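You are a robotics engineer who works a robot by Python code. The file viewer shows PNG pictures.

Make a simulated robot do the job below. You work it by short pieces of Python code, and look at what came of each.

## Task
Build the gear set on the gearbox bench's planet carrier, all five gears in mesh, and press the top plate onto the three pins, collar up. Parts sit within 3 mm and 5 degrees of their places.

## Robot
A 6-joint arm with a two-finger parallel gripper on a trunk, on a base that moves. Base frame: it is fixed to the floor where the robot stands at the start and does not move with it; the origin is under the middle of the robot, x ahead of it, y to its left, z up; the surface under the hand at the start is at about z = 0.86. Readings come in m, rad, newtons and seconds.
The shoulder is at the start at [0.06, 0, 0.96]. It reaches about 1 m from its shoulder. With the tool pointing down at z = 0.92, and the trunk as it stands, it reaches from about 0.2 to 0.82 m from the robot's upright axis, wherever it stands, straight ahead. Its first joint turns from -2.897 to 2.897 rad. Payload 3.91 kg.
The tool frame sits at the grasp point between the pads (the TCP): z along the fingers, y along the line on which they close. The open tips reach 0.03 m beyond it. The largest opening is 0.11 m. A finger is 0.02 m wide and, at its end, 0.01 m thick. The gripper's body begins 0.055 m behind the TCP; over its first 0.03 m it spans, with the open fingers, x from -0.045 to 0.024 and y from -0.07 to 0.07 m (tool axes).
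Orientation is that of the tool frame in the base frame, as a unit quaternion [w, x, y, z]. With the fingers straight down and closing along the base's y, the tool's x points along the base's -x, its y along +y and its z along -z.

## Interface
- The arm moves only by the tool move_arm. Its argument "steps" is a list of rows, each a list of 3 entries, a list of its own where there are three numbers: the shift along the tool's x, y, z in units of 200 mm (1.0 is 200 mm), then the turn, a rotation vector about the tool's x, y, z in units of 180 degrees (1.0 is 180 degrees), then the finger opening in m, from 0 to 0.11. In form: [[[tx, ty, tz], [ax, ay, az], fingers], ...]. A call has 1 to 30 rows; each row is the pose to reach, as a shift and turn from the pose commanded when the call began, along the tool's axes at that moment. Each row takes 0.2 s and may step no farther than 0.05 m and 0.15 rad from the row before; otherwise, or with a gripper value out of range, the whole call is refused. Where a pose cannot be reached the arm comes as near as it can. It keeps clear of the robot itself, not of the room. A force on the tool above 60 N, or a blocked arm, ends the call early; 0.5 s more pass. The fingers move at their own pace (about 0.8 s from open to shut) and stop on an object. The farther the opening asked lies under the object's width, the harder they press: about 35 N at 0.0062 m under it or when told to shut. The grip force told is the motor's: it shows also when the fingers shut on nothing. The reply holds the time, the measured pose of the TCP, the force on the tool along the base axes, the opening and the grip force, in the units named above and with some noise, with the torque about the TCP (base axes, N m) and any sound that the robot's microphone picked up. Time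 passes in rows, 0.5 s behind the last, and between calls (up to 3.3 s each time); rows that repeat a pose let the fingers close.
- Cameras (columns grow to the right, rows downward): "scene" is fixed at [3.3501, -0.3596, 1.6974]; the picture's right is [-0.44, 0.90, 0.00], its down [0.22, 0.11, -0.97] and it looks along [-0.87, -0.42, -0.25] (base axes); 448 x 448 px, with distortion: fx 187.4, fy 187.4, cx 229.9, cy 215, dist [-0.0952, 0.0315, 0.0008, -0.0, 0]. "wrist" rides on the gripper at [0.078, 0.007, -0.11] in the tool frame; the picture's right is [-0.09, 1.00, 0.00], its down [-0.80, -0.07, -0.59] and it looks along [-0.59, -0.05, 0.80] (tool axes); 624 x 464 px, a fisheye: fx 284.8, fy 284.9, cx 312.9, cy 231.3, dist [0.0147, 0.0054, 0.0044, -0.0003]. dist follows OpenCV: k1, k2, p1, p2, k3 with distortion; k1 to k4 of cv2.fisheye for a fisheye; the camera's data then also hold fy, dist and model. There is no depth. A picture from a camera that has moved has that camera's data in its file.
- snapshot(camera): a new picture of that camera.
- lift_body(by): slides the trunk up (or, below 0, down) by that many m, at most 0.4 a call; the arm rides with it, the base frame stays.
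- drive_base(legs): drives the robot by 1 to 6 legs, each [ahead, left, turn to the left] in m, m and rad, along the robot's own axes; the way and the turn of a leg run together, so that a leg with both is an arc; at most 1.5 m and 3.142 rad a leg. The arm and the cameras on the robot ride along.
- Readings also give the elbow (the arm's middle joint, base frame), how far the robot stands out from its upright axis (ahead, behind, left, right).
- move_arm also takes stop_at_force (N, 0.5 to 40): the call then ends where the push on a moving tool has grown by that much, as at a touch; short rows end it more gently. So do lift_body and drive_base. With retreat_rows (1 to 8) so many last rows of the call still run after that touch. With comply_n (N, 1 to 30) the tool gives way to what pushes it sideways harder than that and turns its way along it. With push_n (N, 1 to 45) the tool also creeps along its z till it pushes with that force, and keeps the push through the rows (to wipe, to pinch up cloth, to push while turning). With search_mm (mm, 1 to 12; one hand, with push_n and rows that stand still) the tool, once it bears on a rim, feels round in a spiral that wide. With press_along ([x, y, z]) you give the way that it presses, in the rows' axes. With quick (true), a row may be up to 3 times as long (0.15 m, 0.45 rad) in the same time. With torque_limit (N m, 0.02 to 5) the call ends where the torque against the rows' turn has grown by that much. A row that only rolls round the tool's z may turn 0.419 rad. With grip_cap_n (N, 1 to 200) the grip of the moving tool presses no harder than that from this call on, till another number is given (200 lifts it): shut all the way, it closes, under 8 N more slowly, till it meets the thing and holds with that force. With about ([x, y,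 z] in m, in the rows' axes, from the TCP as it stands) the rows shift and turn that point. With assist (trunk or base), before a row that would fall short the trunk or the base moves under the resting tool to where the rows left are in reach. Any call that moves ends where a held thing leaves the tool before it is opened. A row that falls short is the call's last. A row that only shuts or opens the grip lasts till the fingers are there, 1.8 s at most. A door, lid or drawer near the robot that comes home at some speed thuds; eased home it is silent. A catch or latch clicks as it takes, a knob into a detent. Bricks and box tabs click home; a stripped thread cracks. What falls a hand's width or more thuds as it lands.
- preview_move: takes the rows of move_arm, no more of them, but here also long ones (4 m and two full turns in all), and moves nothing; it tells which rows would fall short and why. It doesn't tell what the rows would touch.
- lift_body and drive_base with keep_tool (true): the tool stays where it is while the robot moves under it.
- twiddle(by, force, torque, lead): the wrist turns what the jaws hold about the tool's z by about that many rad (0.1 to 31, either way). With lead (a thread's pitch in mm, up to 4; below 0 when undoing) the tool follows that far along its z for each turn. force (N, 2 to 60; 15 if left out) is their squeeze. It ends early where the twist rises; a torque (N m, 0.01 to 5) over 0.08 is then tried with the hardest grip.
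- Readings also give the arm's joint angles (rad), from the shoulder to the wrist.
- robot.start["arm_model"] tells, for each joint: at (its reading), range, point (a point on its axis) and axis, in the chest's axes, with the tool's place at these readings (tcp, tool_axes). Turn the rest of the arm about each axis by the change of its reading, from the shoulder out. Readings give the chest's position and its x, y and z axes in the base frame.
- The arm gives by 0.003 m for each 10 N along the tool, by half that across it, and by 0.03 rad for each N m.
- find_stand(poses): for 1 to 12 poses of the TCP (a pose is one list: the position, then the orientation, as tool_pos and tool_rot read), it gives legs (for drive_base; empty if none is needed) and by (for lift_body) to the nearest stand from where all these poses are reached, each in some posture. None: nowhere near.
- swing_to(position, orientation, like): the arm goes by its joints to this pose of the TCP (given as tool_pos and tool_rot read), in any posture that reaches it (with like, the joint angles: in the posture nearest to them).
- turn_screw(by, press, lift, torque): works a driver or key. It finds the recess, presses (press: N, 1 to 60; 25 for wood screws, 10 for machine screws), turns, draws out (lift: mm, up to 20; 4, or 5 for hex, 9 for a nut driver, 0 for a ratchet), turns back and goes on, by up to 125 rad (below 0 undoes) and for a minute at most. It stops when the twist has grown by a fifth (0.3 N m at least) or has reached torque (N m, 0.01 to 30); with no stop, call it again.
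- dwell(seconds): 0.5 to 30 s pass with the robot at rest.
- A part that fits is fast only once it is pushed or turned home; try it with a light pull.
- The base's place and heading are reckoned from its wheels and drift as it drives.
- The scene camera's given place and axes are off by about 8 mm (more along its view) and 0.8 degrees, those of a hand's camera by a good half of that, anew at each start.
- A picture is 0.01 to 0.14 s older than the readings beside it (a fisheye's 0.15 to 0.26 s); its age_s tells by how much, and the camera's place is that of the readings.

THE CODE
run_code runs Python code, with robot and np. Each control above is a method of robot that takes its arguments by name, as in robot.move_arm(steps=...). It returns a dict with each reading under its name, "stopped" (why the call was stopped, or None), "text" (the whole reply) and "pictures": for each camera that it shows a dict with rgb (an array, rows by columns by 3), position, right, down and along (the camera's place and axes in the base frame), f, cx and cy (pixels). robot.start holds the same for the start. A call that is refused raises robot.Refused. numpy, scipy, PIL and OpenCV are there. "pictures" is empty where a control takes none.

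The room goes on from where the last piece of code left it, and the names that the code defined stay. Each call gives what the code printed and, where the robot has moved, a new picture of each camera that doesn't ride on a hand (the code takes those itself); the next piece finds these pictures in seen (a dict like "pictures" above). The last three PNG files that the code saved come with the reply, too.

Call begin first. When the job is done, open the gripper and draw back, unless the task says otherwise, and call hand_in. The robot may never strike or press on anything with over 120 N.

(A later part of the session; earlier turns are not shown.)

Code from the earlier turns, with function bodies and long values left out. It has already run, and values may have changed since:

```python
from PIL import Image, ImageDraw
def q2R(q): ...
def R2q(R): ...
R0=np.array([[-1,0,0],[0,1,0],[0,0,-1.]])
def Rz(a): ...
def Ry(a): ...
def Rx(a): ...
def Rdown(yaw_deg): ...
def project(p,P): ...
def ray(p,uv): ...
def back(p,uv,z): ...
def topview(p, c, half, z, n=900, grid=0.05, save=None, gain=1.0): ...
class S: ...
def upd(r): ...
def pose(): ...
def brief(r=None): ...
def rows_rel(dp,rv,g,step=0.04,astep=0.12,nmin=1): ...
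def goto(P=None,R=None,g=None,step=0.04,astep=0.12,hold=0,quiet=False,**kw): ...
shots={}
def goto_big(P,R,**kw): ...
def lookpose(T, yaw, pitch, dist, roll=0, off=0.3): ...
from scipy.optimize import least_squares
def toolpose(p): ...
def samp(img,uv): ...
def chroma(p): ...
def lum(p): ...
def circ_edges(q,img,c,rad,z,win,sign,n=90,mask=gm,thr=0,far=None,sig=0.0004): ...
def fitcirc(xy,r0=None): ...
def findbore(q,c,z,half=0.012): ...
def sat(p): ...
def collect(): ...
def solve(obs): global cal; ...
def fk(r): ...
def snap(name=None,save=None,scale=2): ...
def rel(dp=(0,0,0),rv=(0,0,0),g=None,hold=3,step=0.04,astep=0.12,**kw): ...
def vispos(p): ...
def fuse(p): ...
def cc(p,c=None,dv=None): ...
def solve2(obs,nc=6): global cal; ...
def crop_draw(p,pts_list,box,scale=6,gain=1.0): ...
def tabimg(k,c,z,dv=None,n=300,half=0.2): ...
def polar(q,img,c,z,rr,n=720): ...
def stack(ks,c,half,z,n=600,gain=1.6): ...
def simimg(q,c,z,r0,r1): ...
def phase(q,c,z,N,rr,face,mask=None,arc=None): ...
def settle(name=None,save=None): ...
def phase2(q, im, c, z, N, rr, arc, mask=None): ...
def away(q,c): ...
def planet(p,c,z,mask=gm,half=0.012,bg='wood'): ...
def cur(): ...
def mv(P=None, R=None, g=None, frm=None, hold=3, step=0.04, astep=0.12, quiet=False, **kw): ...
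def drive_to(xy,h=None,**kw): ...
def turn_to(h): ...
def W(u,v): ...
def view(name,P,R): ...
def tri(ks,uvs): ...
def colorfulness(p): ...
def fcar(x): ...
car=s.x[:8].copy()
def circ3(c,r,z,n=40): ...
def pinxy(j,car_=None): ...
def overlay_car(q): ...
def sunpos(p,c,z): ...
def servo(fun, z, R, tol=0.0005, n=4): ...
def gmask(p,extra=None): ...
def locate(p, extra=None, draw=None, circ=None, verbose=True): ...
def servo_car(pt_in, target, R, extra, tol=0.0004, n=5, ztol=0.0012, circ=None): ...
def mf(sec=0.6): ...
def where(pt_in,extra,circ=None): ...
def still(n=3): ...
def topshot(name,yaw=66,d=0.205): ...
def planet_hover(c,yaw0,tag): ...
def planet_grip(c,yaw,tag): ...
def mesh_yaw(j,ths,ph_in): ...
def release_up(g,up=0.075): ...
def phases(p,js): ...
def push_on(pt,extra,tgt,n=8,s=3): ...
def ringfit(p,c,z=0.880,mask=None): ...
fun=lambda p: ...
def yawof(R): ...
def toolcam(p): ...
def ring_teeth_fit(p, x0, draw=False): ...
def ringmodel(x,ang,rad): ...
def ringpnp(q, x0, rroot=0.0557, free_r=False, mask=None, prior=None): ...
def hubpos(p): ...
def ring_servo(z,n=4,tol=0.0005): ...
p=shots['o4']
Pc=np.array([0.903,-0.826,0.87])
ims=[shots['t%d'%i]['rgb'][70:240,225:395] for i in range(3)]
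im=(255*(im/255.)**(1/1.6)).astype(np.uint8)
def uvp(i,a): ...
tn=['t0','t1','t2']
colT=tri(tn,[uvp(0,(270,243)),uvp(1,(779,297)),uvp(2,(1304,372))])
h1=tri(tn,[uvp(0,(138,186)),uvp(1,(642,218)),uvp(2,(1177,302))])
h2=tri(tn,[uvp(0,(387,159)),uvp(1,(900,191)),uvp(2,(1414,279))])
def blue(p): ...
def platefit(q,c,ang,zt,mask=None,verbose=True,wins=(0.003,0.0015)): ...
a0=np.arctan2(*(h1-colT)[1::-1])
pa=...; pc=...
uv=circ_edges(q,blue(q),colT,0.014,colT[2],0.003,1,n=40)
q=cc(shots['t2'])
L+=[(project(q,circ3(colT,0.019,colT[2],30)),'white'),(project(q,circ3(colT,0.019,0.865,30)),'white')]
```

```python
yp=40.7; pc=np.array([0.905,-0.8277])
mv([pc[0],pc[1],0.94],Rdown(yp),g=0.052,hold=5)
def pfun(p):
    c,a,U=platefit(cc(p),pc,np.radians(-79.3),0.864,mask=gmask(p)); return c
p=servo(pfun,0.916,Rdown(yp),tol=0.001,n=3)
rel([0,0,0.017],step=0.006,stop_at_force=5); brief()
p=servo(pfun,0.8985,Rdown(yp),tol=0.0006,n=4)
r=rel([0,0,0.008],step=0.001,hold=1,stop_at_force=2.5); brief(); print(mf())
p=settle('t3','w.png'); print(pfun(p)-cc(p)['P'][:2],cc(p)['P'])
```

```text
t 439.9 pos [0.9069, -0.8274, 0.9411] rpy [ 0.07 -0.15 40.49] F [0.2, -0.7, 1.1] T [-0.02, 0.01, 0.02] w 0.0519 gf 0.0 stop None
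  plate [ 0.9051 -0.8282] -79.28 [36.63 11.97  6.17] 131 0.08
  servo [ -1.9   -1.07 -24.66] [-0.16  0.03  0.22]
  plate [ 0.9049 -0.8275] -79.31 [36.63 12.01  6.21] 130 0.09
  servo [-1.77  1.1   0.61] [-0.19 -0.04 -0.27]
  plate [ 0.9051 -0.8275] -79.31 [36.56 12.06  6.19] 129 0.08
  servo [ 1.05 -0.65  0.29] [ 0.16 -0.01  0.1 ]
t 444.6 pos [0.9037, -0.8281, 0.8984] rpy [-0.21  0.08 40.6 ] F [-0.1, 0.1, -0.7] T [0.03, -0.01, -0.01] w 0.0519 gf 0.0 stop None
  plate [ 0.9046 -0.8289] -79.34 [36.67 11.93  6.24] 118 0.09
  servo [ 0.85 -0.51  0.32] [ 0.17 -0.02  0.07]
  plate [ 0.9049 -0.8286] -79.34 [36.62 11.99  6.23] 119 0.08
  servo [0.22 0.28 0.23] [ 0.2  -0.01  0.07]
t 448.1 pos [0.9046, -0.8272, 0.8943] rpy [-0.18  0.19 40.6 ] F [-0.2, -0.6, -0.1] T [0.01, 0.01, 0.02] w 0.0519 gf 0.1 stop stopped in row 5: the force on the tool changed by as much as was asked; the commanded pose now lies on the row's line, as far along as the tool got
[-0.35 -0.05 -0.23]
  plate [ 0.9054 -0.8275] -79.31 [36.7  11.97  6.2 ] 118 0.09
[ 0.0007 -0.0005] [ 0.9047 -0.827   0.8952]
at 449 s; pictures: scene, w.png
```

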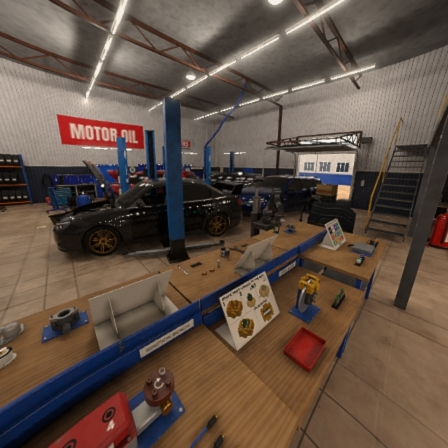

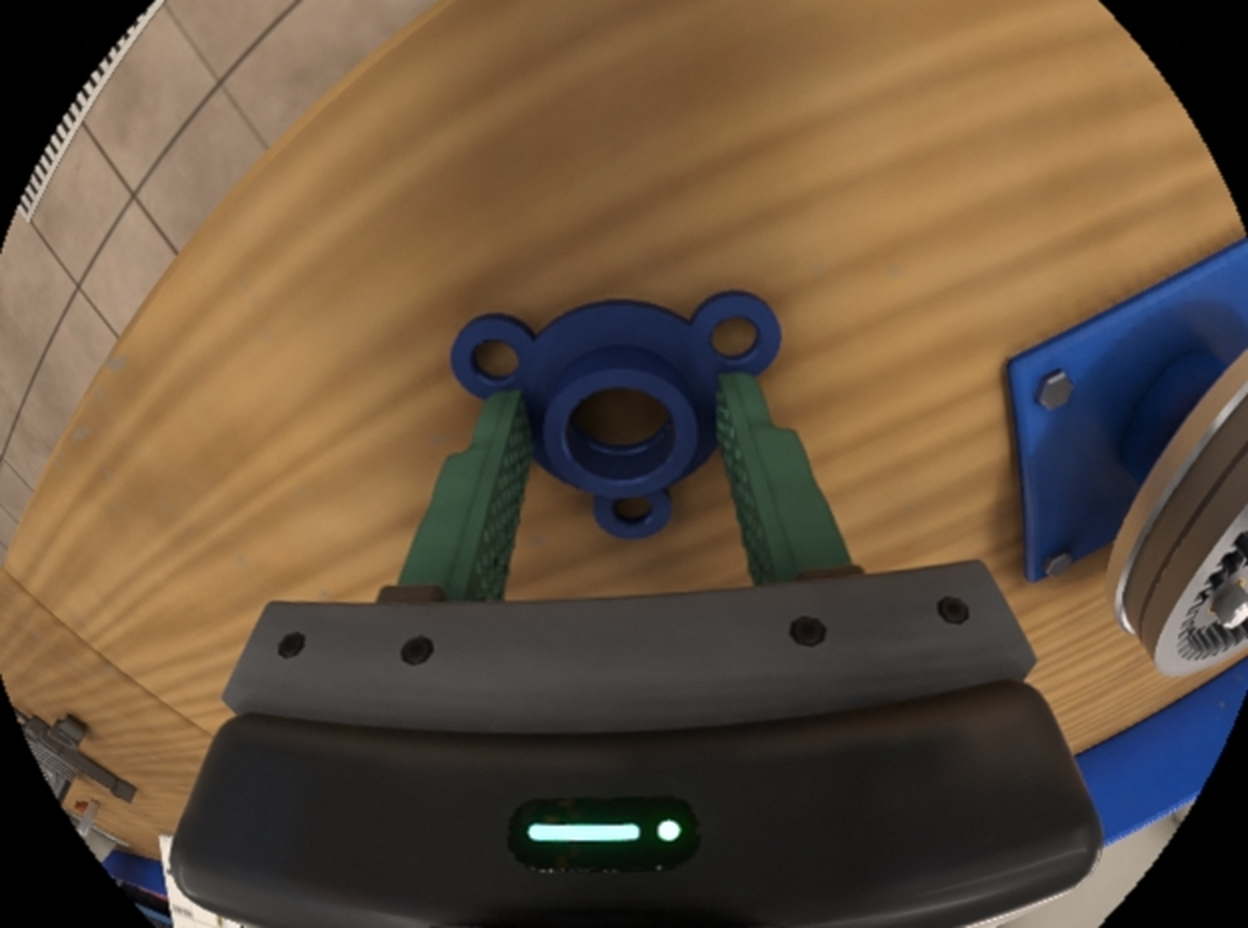

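```python
r=rel(g=0.0,hold=5); brief()
p=settle('t4'); q=cc(p); zt_in=0.0308
c,a,U=platefit(cc(toolcam(p)),[0,0],0,-zt_in,mask=gmask(p))
rel([0,0,-0.03],step=0.008); print(mf())
p=settle('t5'); c,a,U=platefit(cc(toolcam(p)),[0,0],0,-zt_in,mask=gmask(p))
pl_top=R0.T@np.r_[c,-zt_in]; pl_bot=pl_top+[0,0,0.004]; pl_ang=np.degrees(a); print(pl_top,pl_ang)
# pins: tops against the planets
def pintops(q,z,c0=None,js=(0,1,2)):
    out=[]
    for j in js:
        c=pinxy(j) if c0 is None else pinxy(j)-car[:2]+c0
        for win in (0.002,0.001):
            uv=circ_edges(q,lum(q),c,0.0058,z,win,-1,n=36,mask=None); fc,m=fitcirc(back(q,uv,z)[:,:2]); c=fc[:2]
        out.append(fc)
    return np.array(out)
for k in ('o3','o4'):
    for z in (0.9475,):
        o=pintops(cc(shots[k]),z); c0=o[:,:2].mean(0); d=o[:,:2]-c0
        print(k,c0,np.degrees(np.arctan2(d[:,1],d[:,0])),np.hypot(*d.T),o[:,2])
for k in ('r7','r8','r9'):
    o=pintops(cc(shots[k]),0.9475,hubpos(shots[k])[0],(0,2)); d=o[0,:2]-o[1,:2]; print(k,np.degrees(np.arctan2(d[1],d[0]))-30,np.hypot(*d)/3**.5,o[:,2])
```

```text
t 451.0 pos [0.9044, -0.8273, 0.8947] rpy [-0.07  0.15 40.6 ] F [-1.0, 1.4, 2.2] T [0.12, 0.16, -0.01] w 0.0392 gf 35.0 stop None
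  plate [ 0.0007 -0.0003] 0.29 [36.6  11.98  6.29] 127 0.08
[ 0.1  -0.09 -1.29]
  plate [ 0.0006 -0.0003] 0.28 [36.57 12.01  6.29] 128 0.09
[-0.0006 -0.0003  0.0308] 0.2771483662453714
o3 [ 0.776  -0.6576] [ -24.2029   95.6775 -144.5288] [0.0367 0.0365 0.0366] [0.0058 0.006  0.0058]
o4 [ 0.776  -0.6579] [ -24.287   95.573 -144.571] [0.0365 0.0363 0.0365] [0.0058 0.0059 0.0057]
r7 -24.493679193112474 0.03608891428865122 [0.0058 0.0057]
r8 -24.543339972841295 0.03611954946194108 [0.0058 0.0058]
r9 -24.537712695994582 0.03650899620027488 [0.0059 0.0059]
at 454 s; pictures: scene
```

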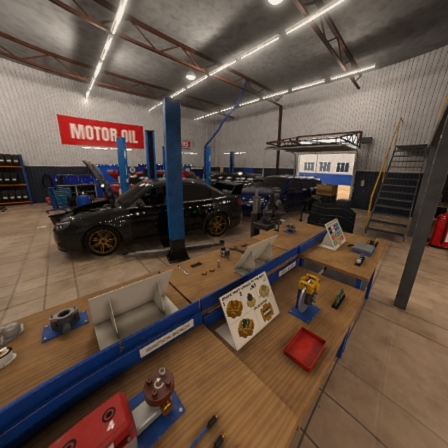

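```python
rcirc=(car[:2]+[-0.0011,-0.0003],0.0653,0.940)
ptx=np.vstack([circ3([0,0],0.033,0.033),circ3([0,0],0.022,0.015)]+[circ3([-0.0363*np.cos(a),0.0363*np.sin(a)],0.0135,0.033) for a in (0,2.094,-2.094)])
yq=95.6-pl_ang; Rq=Rdown(yq)
rel([0,0,-0.11],step=0.025); brief()
mv([car[0],car[1],1.035],Rq,step=0.03)
p=servo_car(pl_bot,[car[0],car[1],0.977],Rq,ptx,tol=0.0005,n=5,circ=rcirc); q=cc(p)
L=[(p['edges'],'yellow')]+[(project(q,circ3(pinxy(j),0.0058,0.9475,14)),'red') for j in range(3)]+[(project(q,circ3(car,0.0127,0.9717,20)),'red')]
Image.fromarray(crop_draw(p,L,(180,50,450,300),scale=4,gain=1.4)).save('t.png')
```

```text
t 455.9 pos [0.9021, -0.8276, 1.0348] rpy [-0.18  0.19 40.75] F [-0.2, 0.2, -2.2] T [-0.02, -0.02, -0.02] w 0.0392 gf 34.8 stop None
t 458.4 pos [0.7746, -0.657, 1.0332] rpy [ 0.08 -0.08 95.43] F [0.2, -0.1, -2.8] T [-0.01, 0.02, -0.04] w 0.0392 gf 35.2 stop None
  locate n 71 dv [-0.37 -0.71  0.15 -0.39  0.07  0.  ] med 0.15
  servo [  0.16  -0.38 -20.78] [ 0.04 -0.07  0.07]
  locate n 86 dv [-0.79 -0.86 -0.15 -0.38  0.31  0.  ] med 0.1
  servo [-1.21 -0.42 -0.71] [ 0.01  0.01 -0.01]
  locate n 86 dv [-0.6  -1.03  0.6  -0.39  0.01  0.  ] med 0.09
  servo [-0.06 -0.5  -0.4 ] [-0.01 -0.01  0.04]
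  locate n 84 dv [-0.14 -0.01  0.77 -0.11 -0.22  0.  ] med 0.1
  servo [-0.21  1.03 -0.61] [ 0.06 -0.03  0.07]
  locate n 86 dv [-0.44 -0.99  0.28 -0.37  0.03  0.  ] med 0.1
  servo [ 0.19  0.4  -0.24] [ 0.01  0.01 -0.01]
at 465 s; pictures: scene, t.png
```

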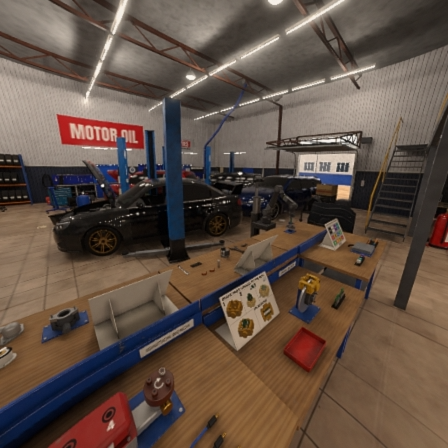

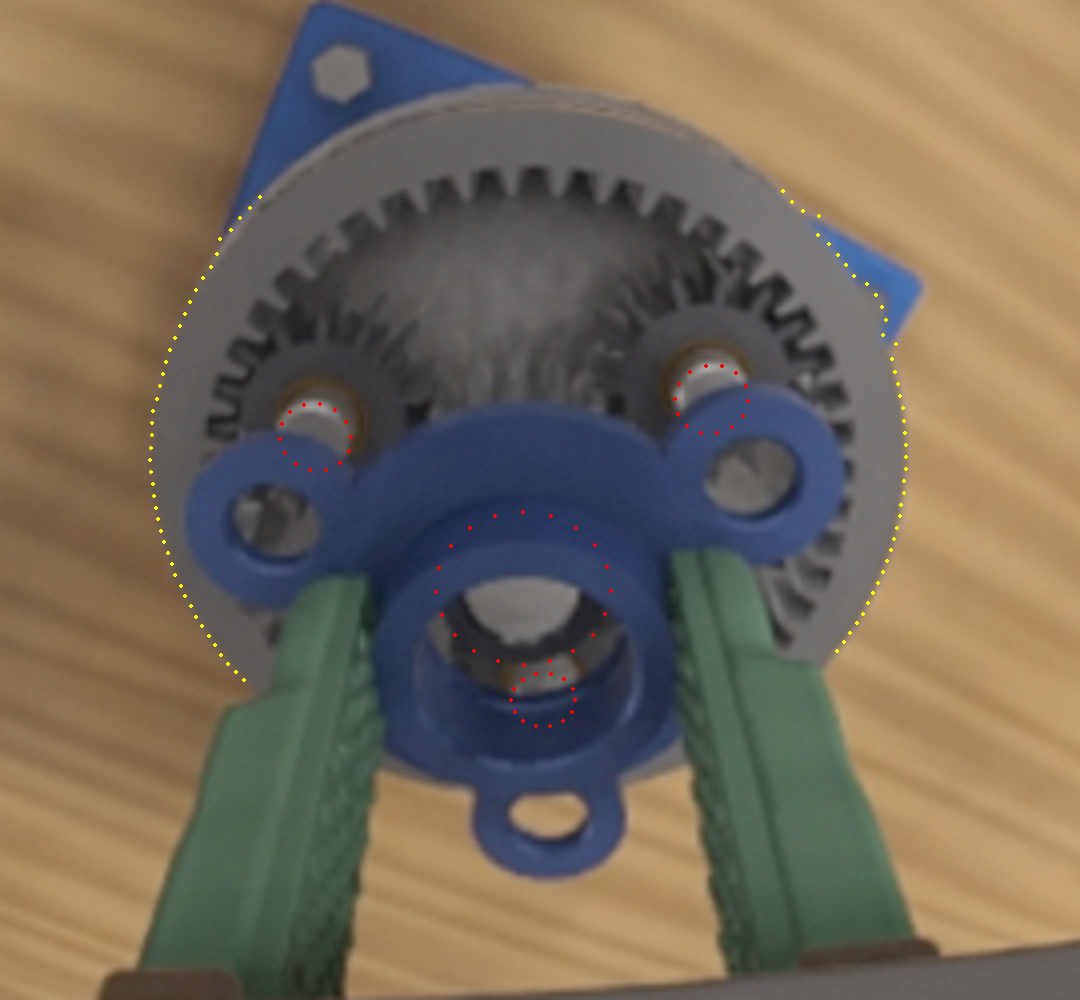

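```python
r=rel([0,0,0.0265],step=0.002,hold=1,stop_at_force=4); brief(); print(mf())
w,p=where(pl_bot,ptx,rcirc); q=cc(p); print(w,(w[:2]-car[:2])*1000,yawof(q['R']))
def show_plate(p):
    q=cc(p); L=[(p['edges'],'yellow')]+[(project(q,circ3(pinxy(j),0.0058,0.9475,14)),'red') for j in range(3)]
    Image.fromarray(crop_draw(p,L,(180,60,450,300),scale=5,gain=1.4)).save('t.png')
show_plate(p)
```

```text
t 467.8 pos [0.7765, -0.6582, 0.9864] rpy [ 0.    0.   95.27] F [0.5, -0.1, -2.4] T [-0.02, 0.02, -0.02] w 0.0392 gf 34.5 stop None
[-0.04 -0.09 -2.01]
[ 0.7767 -0.6583  0.9512] [ 0.996  -0.3507] 95.30454103491704
at 468 s; pictures: scene, t.png
```

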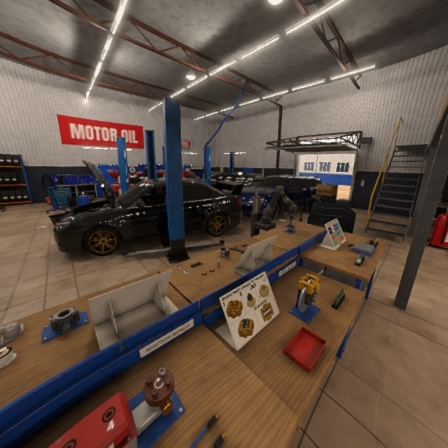

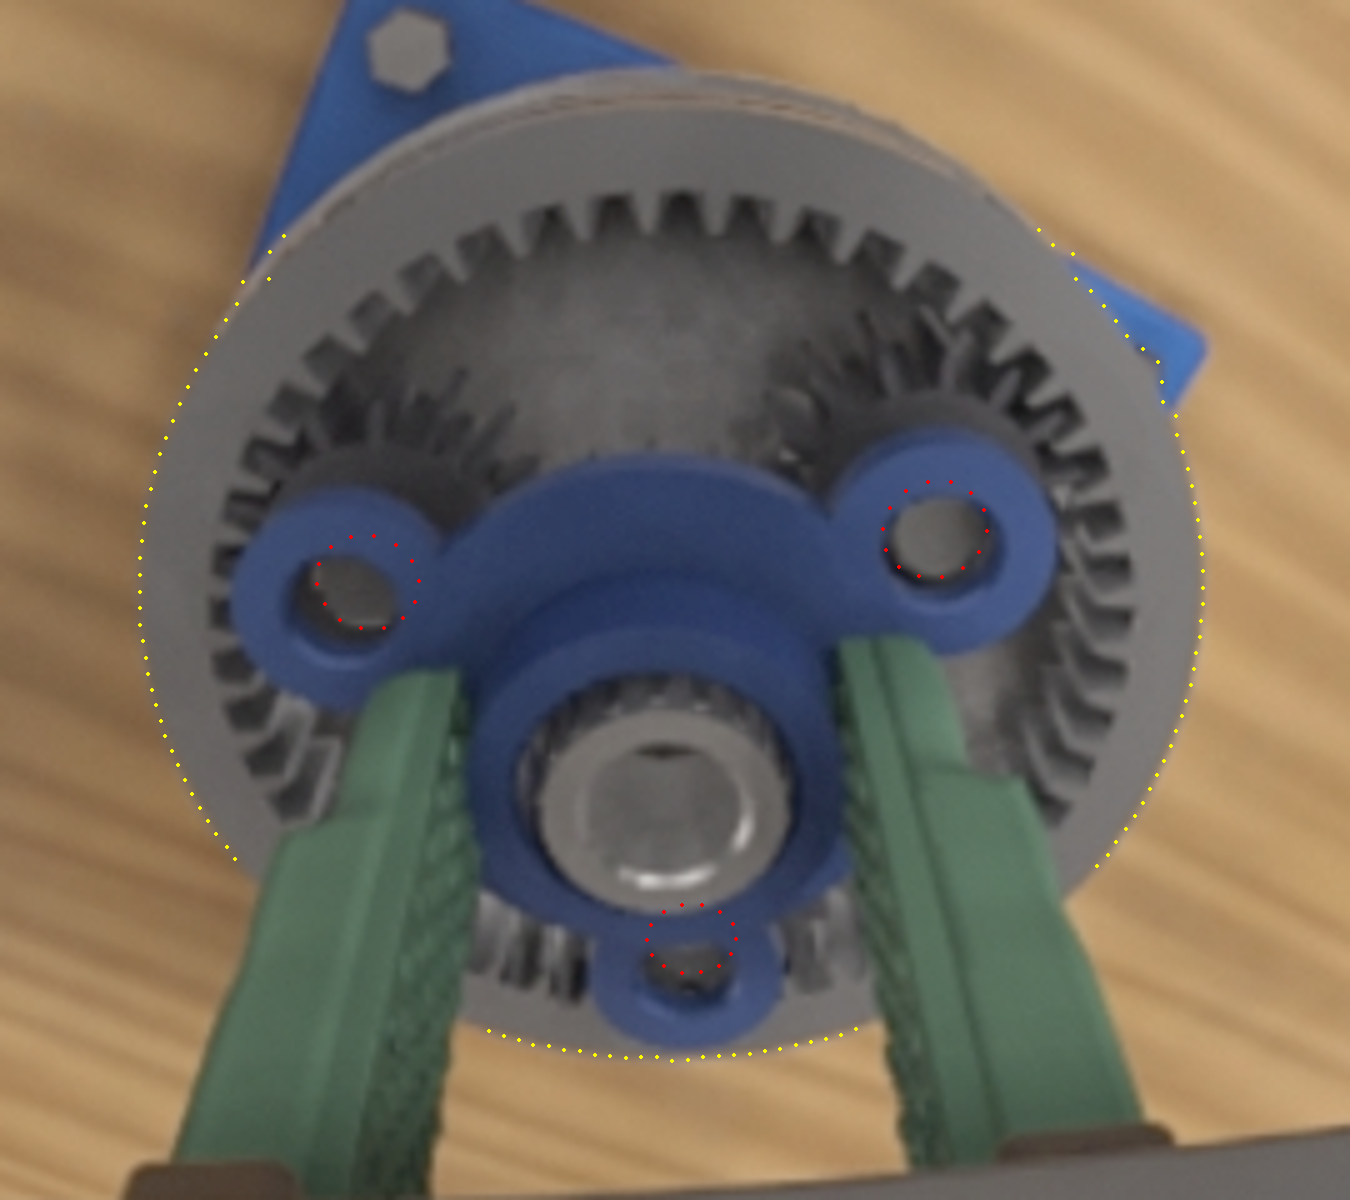

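```python
p=servo_car(pl_bot,[car[0],car[1],0.9500],Rq,ptx,tol=0.0004,n=5,circ=rcirc)
r=upd(robot.move_arm(steps=still(5),push_n=10,search_mm=2)); brief(); print(r['text'])
print(mf()); w,p=where(pl_bot,ptx,rcirc); q=cc(p); print(w,(w[:2]-car[:2])*1000,yawof(q['R'])); show_plate(p)
platefit(cc(toolcam(p)),[0,0],0,-zt_in,mask=gmask(p));
```

```text
locate n 106 dv [ 0.13 -0.74  0.15 -0.12 -0.25  0.  ] med 0.1
  servo [-1.    0.35 -1.18] [0.02 0.02 0.02]
  locate n 106 dv [-0.65 -0.56  0.75 -0.11 -0.08  0.  ] med 0.1
  servo [0.12 0.35 0.08] [ 0.03 -0.03  0.04]
t 472.6 pos [0.7777, -0.6566, 0.9768] rpy [ 0.24 -0.09 94.94] F [-2.6, -1.3, -0.4] T [-0.02, 0.0, -0.01] w 0.0392 gf 35.4 stop stopped in row 5: it sank and bears again, or is held from two sides; the commanded pose is now the measured one
time: 472.6
tool_pos: [0.7777, -0.6566, 0.9768]
tool_rot: [0.001, 0.737, -0.676, -0.002]
ft_force: [-2.6, -1.3, -0.4]
mean force: [0.37, 0.45, 3.63]
torque: [-0.02, 0.0, -0.01]
gripper_width: 0.0392
gripper_force: 35.4
joint angles: [0.124, 0.625, 0.0, 1.508, 0.003, 1.009, -0.599]
elbow: [0.582, -0.868, 1.4172]
joints allow a turn about the tool's z of: [3.491, -2.269]
the tool went since the first touch: [0.0001, 0.0002, 0.0007]
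trunk travel left (down, up): [-0.453, 0.087]
robot x, y, heading: [0.458, -1.1071, 1.187]
stands out: [0.594, 0.28, 0.28, 0.28]
chest position: [0.4584, -1.1091, 1.0383]
chest axes: [[0.3757, 0.9268, -0.0009], [-0.9268, 0.3757, 0.0002], [0.0005, 0.0007, 1.0]]
heard: snap
stopped in row 5: it sank and bears again, or is held from two sides; the commanded pose is now the measured one
[-2.29 -1.94 -0.04]
[ 0.7757 -0.6582  0.942 ] [-0.0014 -0.1798] 94.97072842574818
  plate [ 0.0006 -0.0003] 0.64 [36.55 12.07  6.35] 114 0.07
at 473 s; pictures: scene, t.png
```

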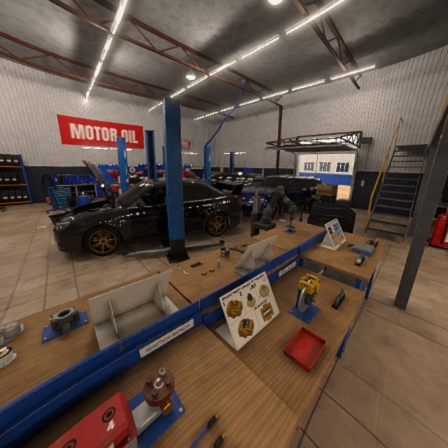

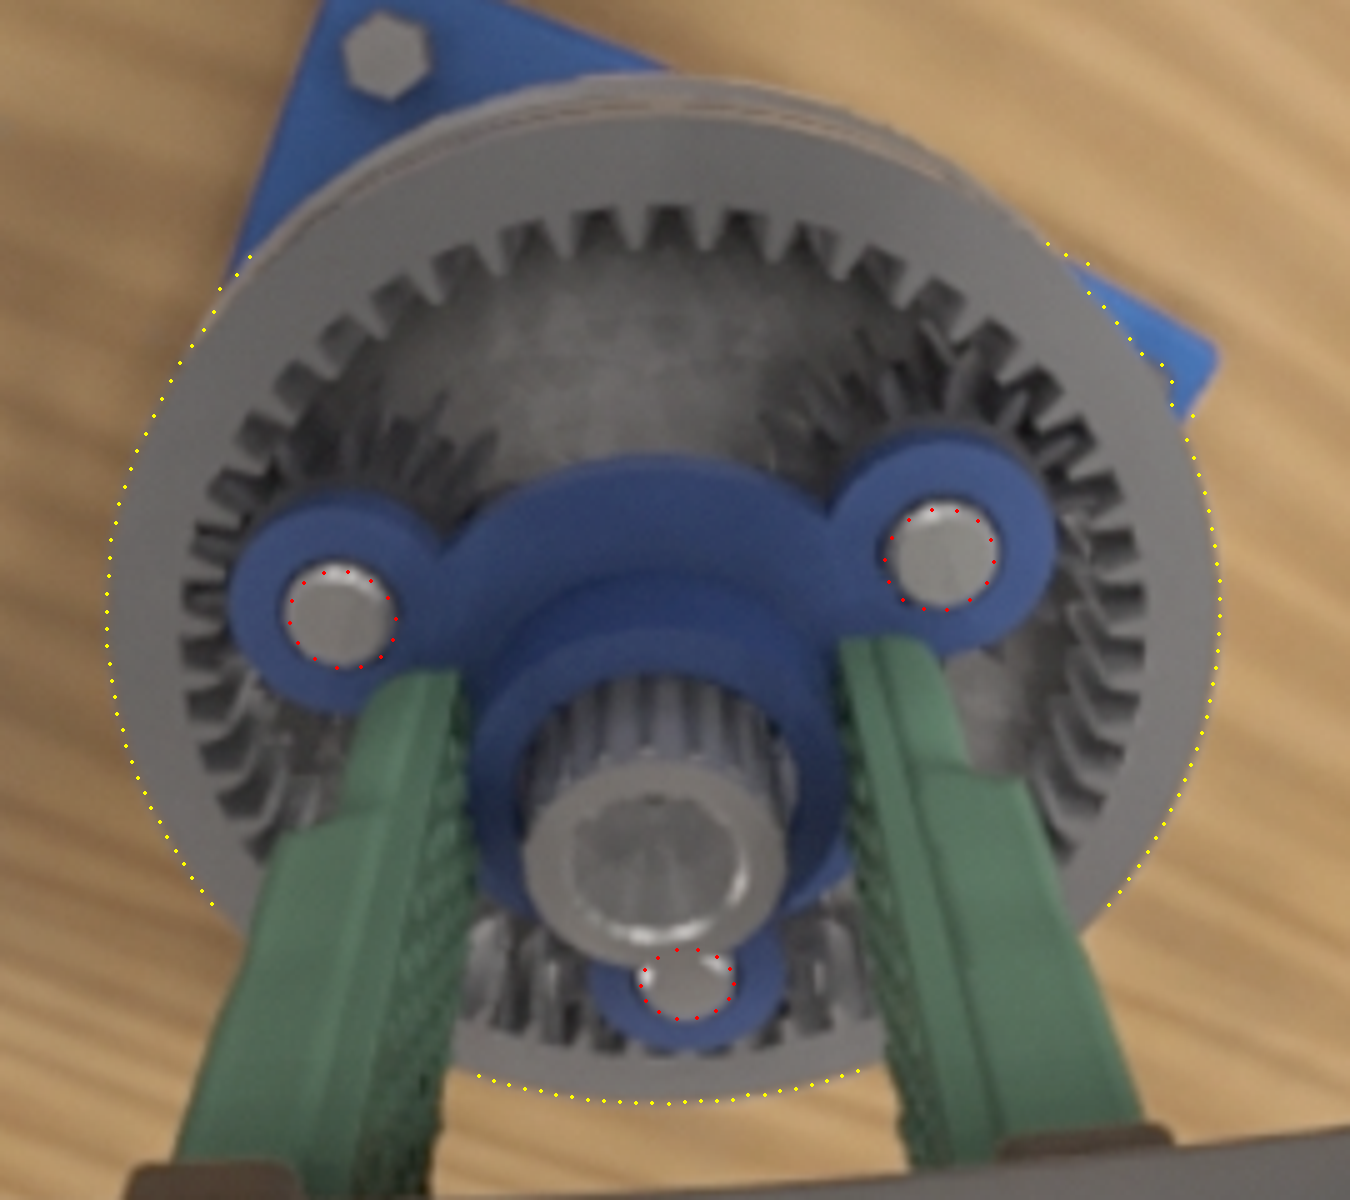

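```python
r=upd(robot.move_arm(steps=still(10),push_n=25)); brief(); print([l for l in r['text'].split('\n') if 'heard' in l or 'mean' in l])
w,p=where(pl_bot,ptx,rcirc); print('pressed',w)
r=upd(robot.move_arm(steps=still(8),push_n=2)); brief(); print(mf())
w,p=where(pl_bot,ptx,rcirc); print('eased',w)
r=rel([0,0,-0.003],step=0.0005,hold=2,stop_at_force=6); brief(); print([l for l in r['text'].split('\n') if 'heard' in l or 'mean' in l]); print(mf())
w,p=where(pl_bot,ptx,rcirc); print('pulled',w); show_plate(p)
```

```text
t 475.4 pos [0.7776, -0.6566, 0.9765] rpy [-0.01 -0.16 94.94] F [-2.4, -3.0, 25.3] T [-0.07, 0.09, -0.1] w 0.0392 gf 35.2 stop None
['mean force: [-2.7, -2.46, 20.35]']
pressed [ 0.7757 -0.6582  0.9418]
t 477.2 pos [0.7776, -0.6565, 0.9765] rpy [-0.01 -0.16 94.94] F [-2.2, -2.4, 1.1] T [0.04, -0.03, -0.06] w 0.0392 gf 35.6 stop None
[-2.65 -2.62  1.5 ]
eased [ 0.7757 -0.6581  0.9417]
t 479.6 pos [0.7776, -0.6565, 0.9765] rpy [-0.08  0.08 94.78] F [0.4, -1.4, -2.4] T [-0.02, 0.02, -0.05] w 0.0392 gf 35.0 stop stopped in row 7: the force on the tool changed by as much as was asked; the commanded pose now lies on the row's line, as far along as the tool got
[]
[ 0.36 -2.61 -1.52]
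pulled [ 0.7757 -0.6581  0.9417]
at 480 s; pictures: scene, t.png
```

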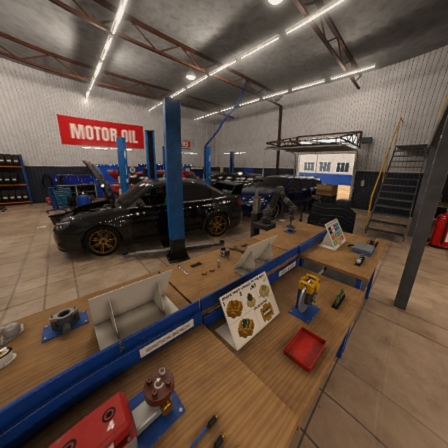

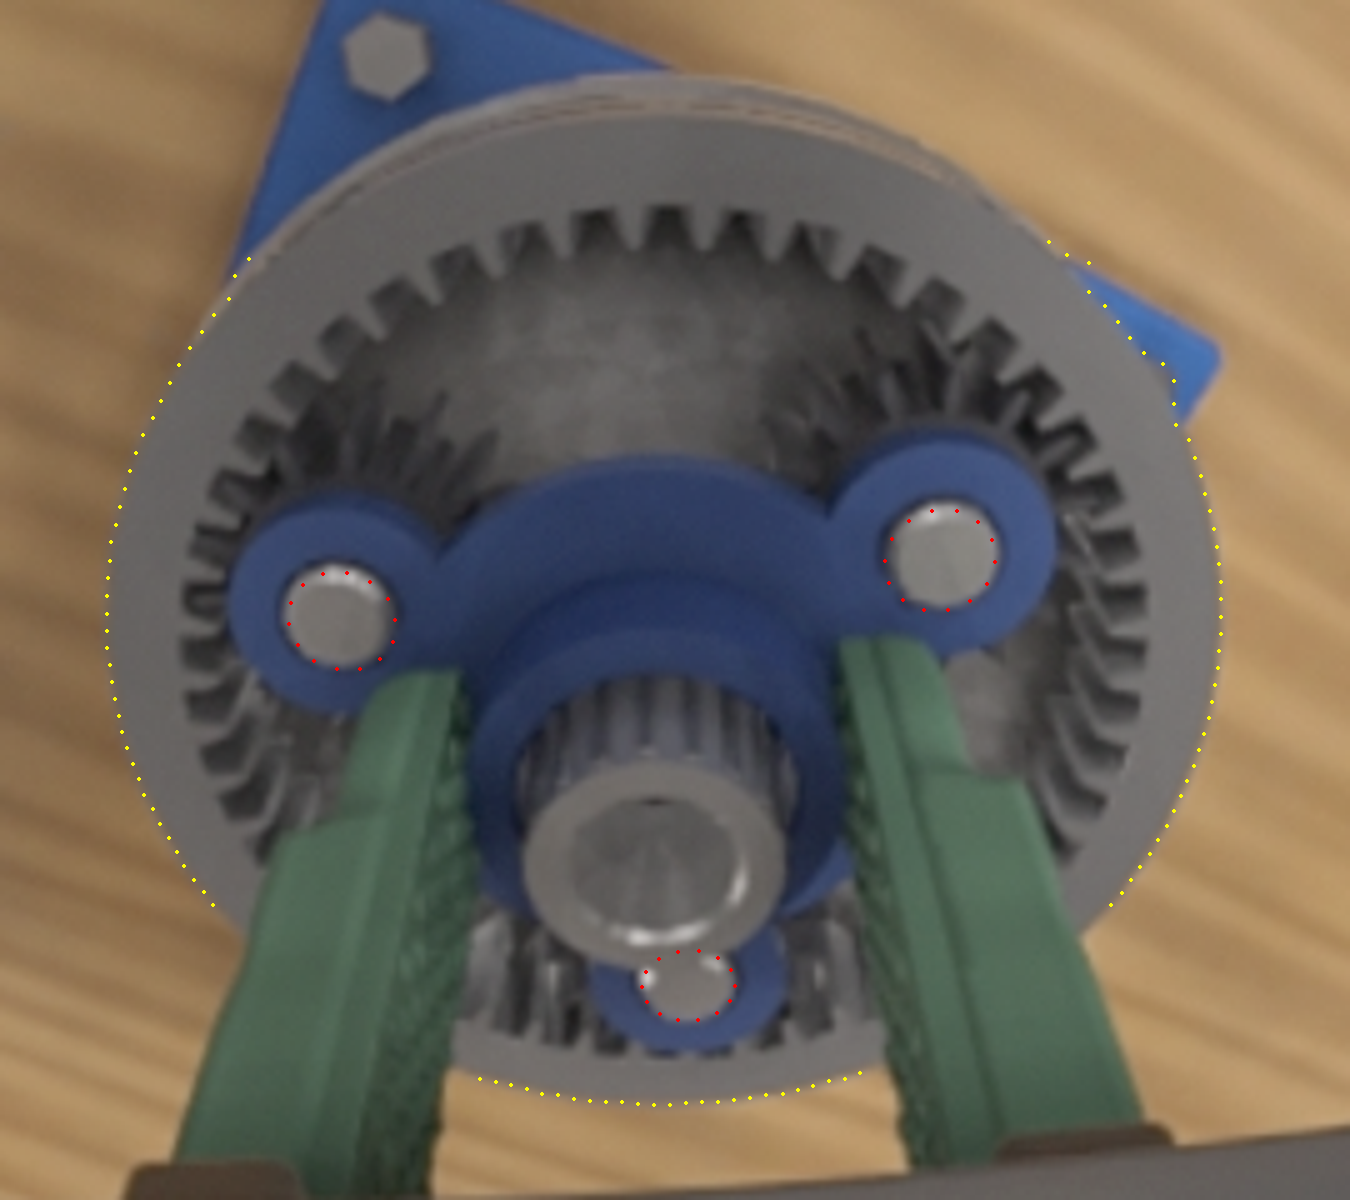

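```python
release_up(0.047,0.07)
P,R=lookpose(np.array([car[0],car[1],0.94]),66,19,0.205,0,0.3); p=view('f0',P,R); q=locate(p,circ=rcirc)
x,U=ringpnp(q,[rcirc[0][0],rcirc[0][1],0.94,0,0,np.radians(3)],rroot=0.0559,mask=gmask(p))
platefit(q,car[:2],car[4],0.9457)
topview(q,car[:2],0.075,0.94,save='t.png',grid=0,gain=1.3,n=1000)
P,R=lookpose(np.array([car[0],car[1],0.94]),66,-32,0.25,0,0.12); P[2]=max(P[2],0.99); print(P)
mv([P[0],P[1],1.04],R); p=view('f1',P,R)
Image.fromarray(crop_draw(p,[],(210,110,420,280),scale=6,gain=1.3)).save('w.png')
```

```text
t 481.4 pos [0.7752, -0.6576, 0.9764] rpy [-0.08  0.08 94.78] F [0.5, 0.3, -0.1] T [-0.02, 0.0, -0.01] w 0.0472 gf 0.0 stop None
t 483.1 pos [0.7739, -0.6584, 1.048] rpy [-0.08  0.08 94.78] F [0.4, 0.7, -0.1] T [0.02, 0.03, 0.03] w 0.0472 gf 0.0 stop None
t 486.4 pos [0.7986, -0.626, 1.0152] rpy [ 0.11 18.9  66.27] F [0.4, 0.3, -0.3] T [0.01, -0.01, -0.01] w 0.1096 gf 0.0 stop None
  locate n 177 dv [-0.08 -1.02  0.6  -0.32  0.06  0.06] med 0.09
  n 48 c [ 774.49 -658.4   940.62] tilt/ph deg [ 0.21 -0.3   2.91] r 55.9 res 0.14 sd [0.1 0.1 0.1 4.8 4.9 0.7]
  plate [ 0.7757 -0.6581] -24.33 [36.49 12.06  6.21] 162 0.04
[ 0.7434 -0.7479  1.0072]
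t 490.0 pos [0.7424, -0.7481, 1.0403] rpy [ -0.35 -32.06  66.06] F [0.1, -0.2, 0.0] T [0.0, 0.02, 0.0] w 0.1096 gf 0.1 stop None
t 490.9 pos [0.7438, -0.7493, 1.0047] rpy [  0.06 -31.98  65.77] F [0.0, -0.7, 0.3] T [-0.02, 0.0, 0.01] w 0.1096 gf 0.1 stop None
at 491 s; pictures: scene, t.png, w.png
```

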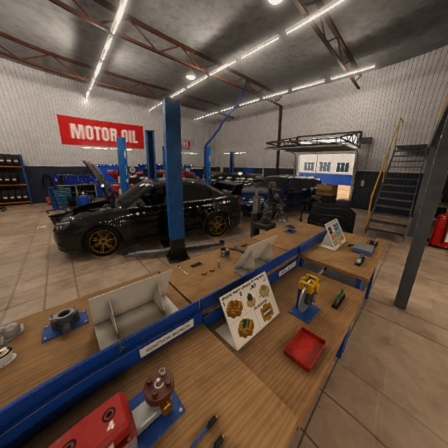

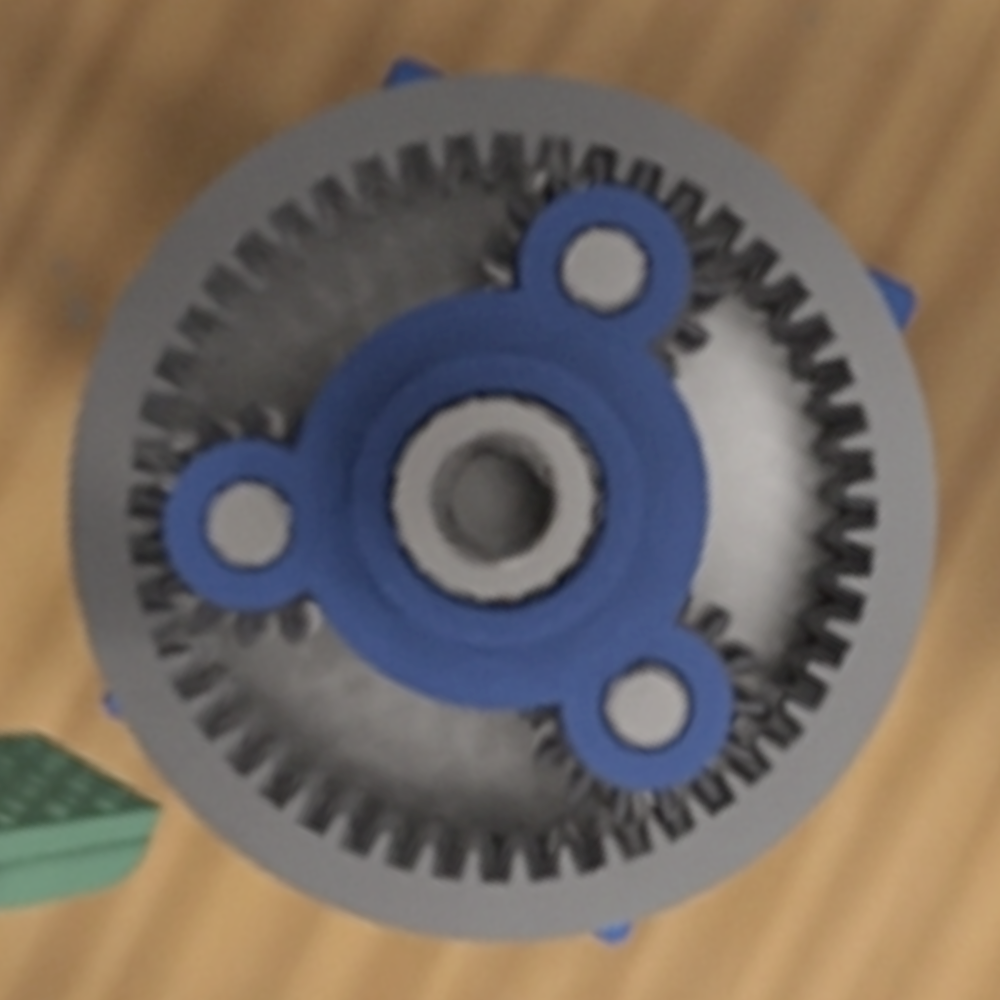

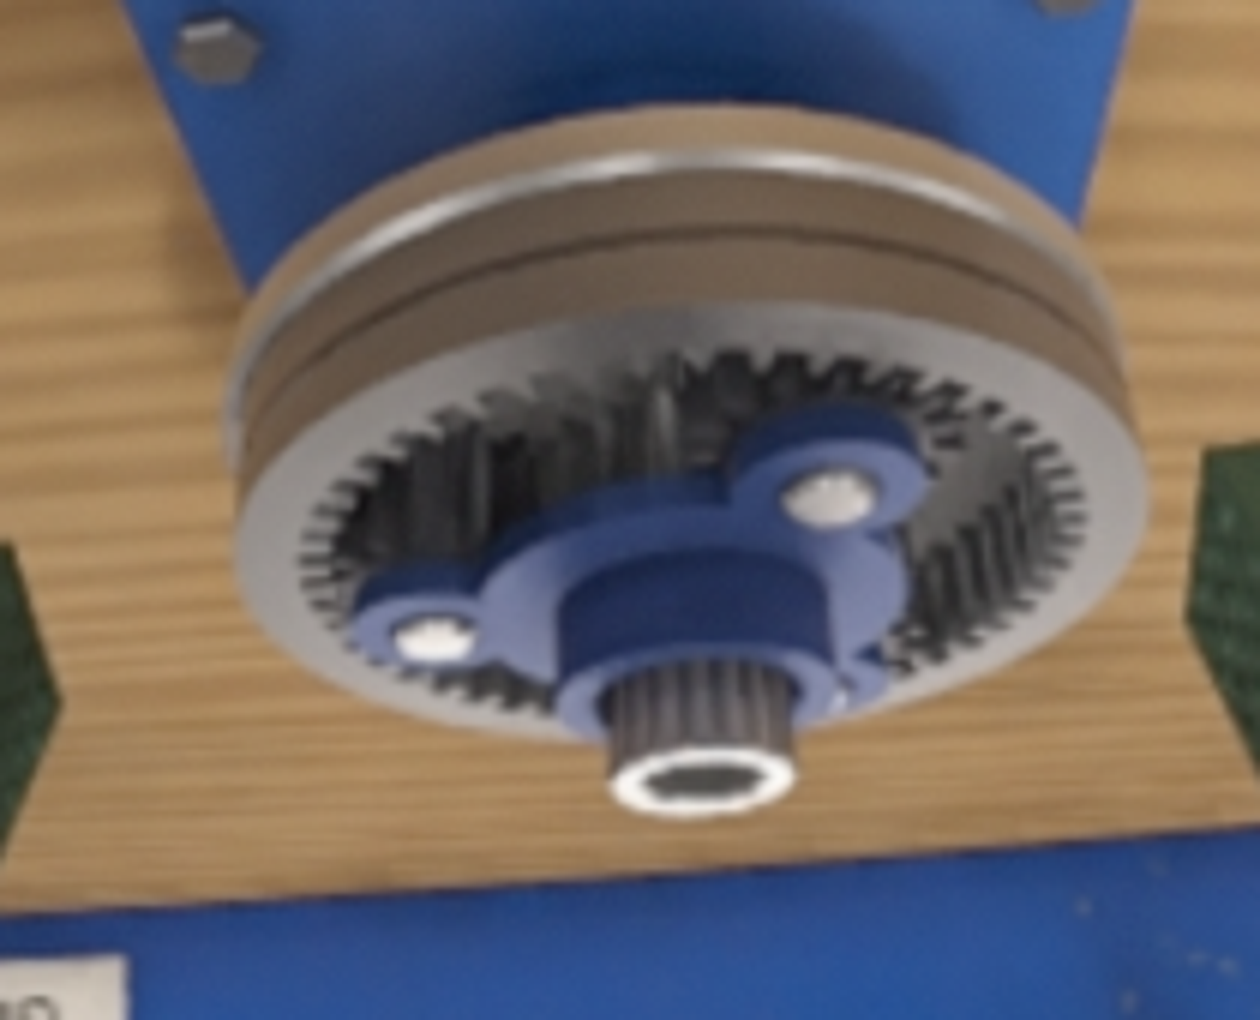

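```python
mv([0.72,-0.78,1.10],Rz(np.radians(66))@Ry(np.radians(-15))@R0)
mv([0.67,-0.76,1.2],Rdown(66),g=0.11)
upd(robot.dwell(seconds=2)); p=settle('f2','w.png'); brief()
```

```text
t 492.7 pos [0.7193, -0.7818, 1.0973] rpy [ -0.07 -15.14  65.72] F [0.4, 0.0, 0.1] T [0.0, 0.01, -0.01] w 0.1096 gf 0.1 stop None
t 494.0 pos [0.6705, -0.7595, 1.2061] rpy [ 0.25 -0.03 66.33] F [0.1, -0.3, -0.2] T [0.02, -0.01, -0.02] w 0.1096 gf 0.0 stop None
t 496.5 pos [0.6704, -0.7595, 1.2061] rpy [ 0.25 -0.03 66.33] F [-0.4, 0.1, -0.3] T [0.03, 0.03, -0.01] w 0.1096 gf 0.1 stop None
at 497 s; pictures: scene, w.png
```

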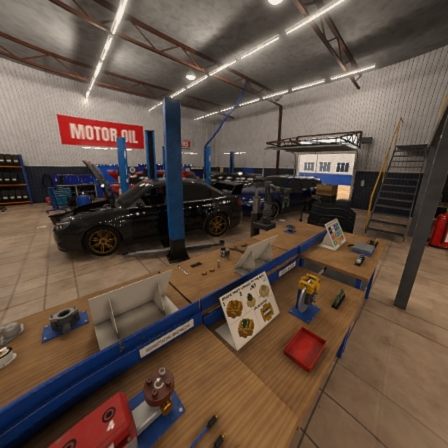

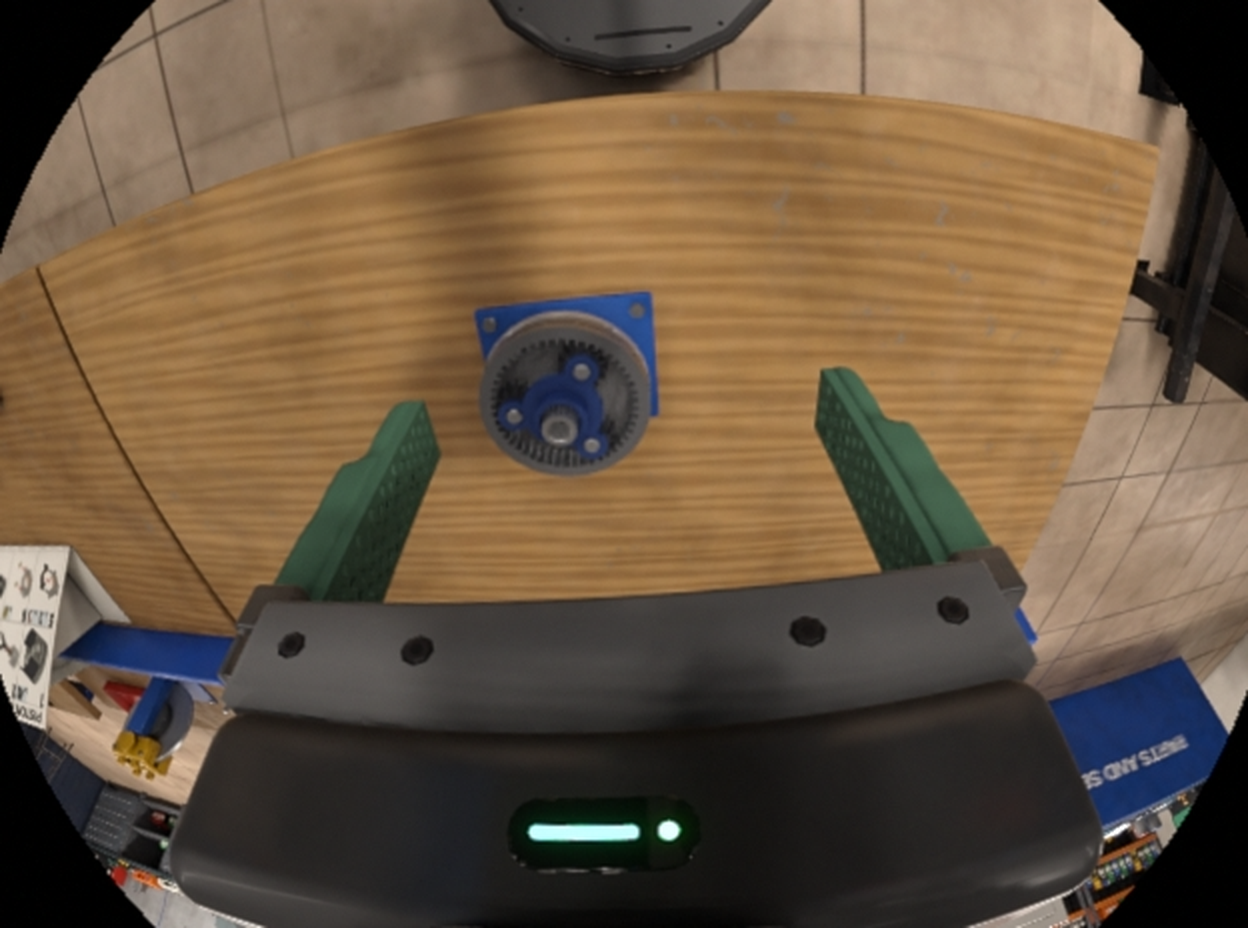

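Request:
hand_in()

```text
Handed in.
```

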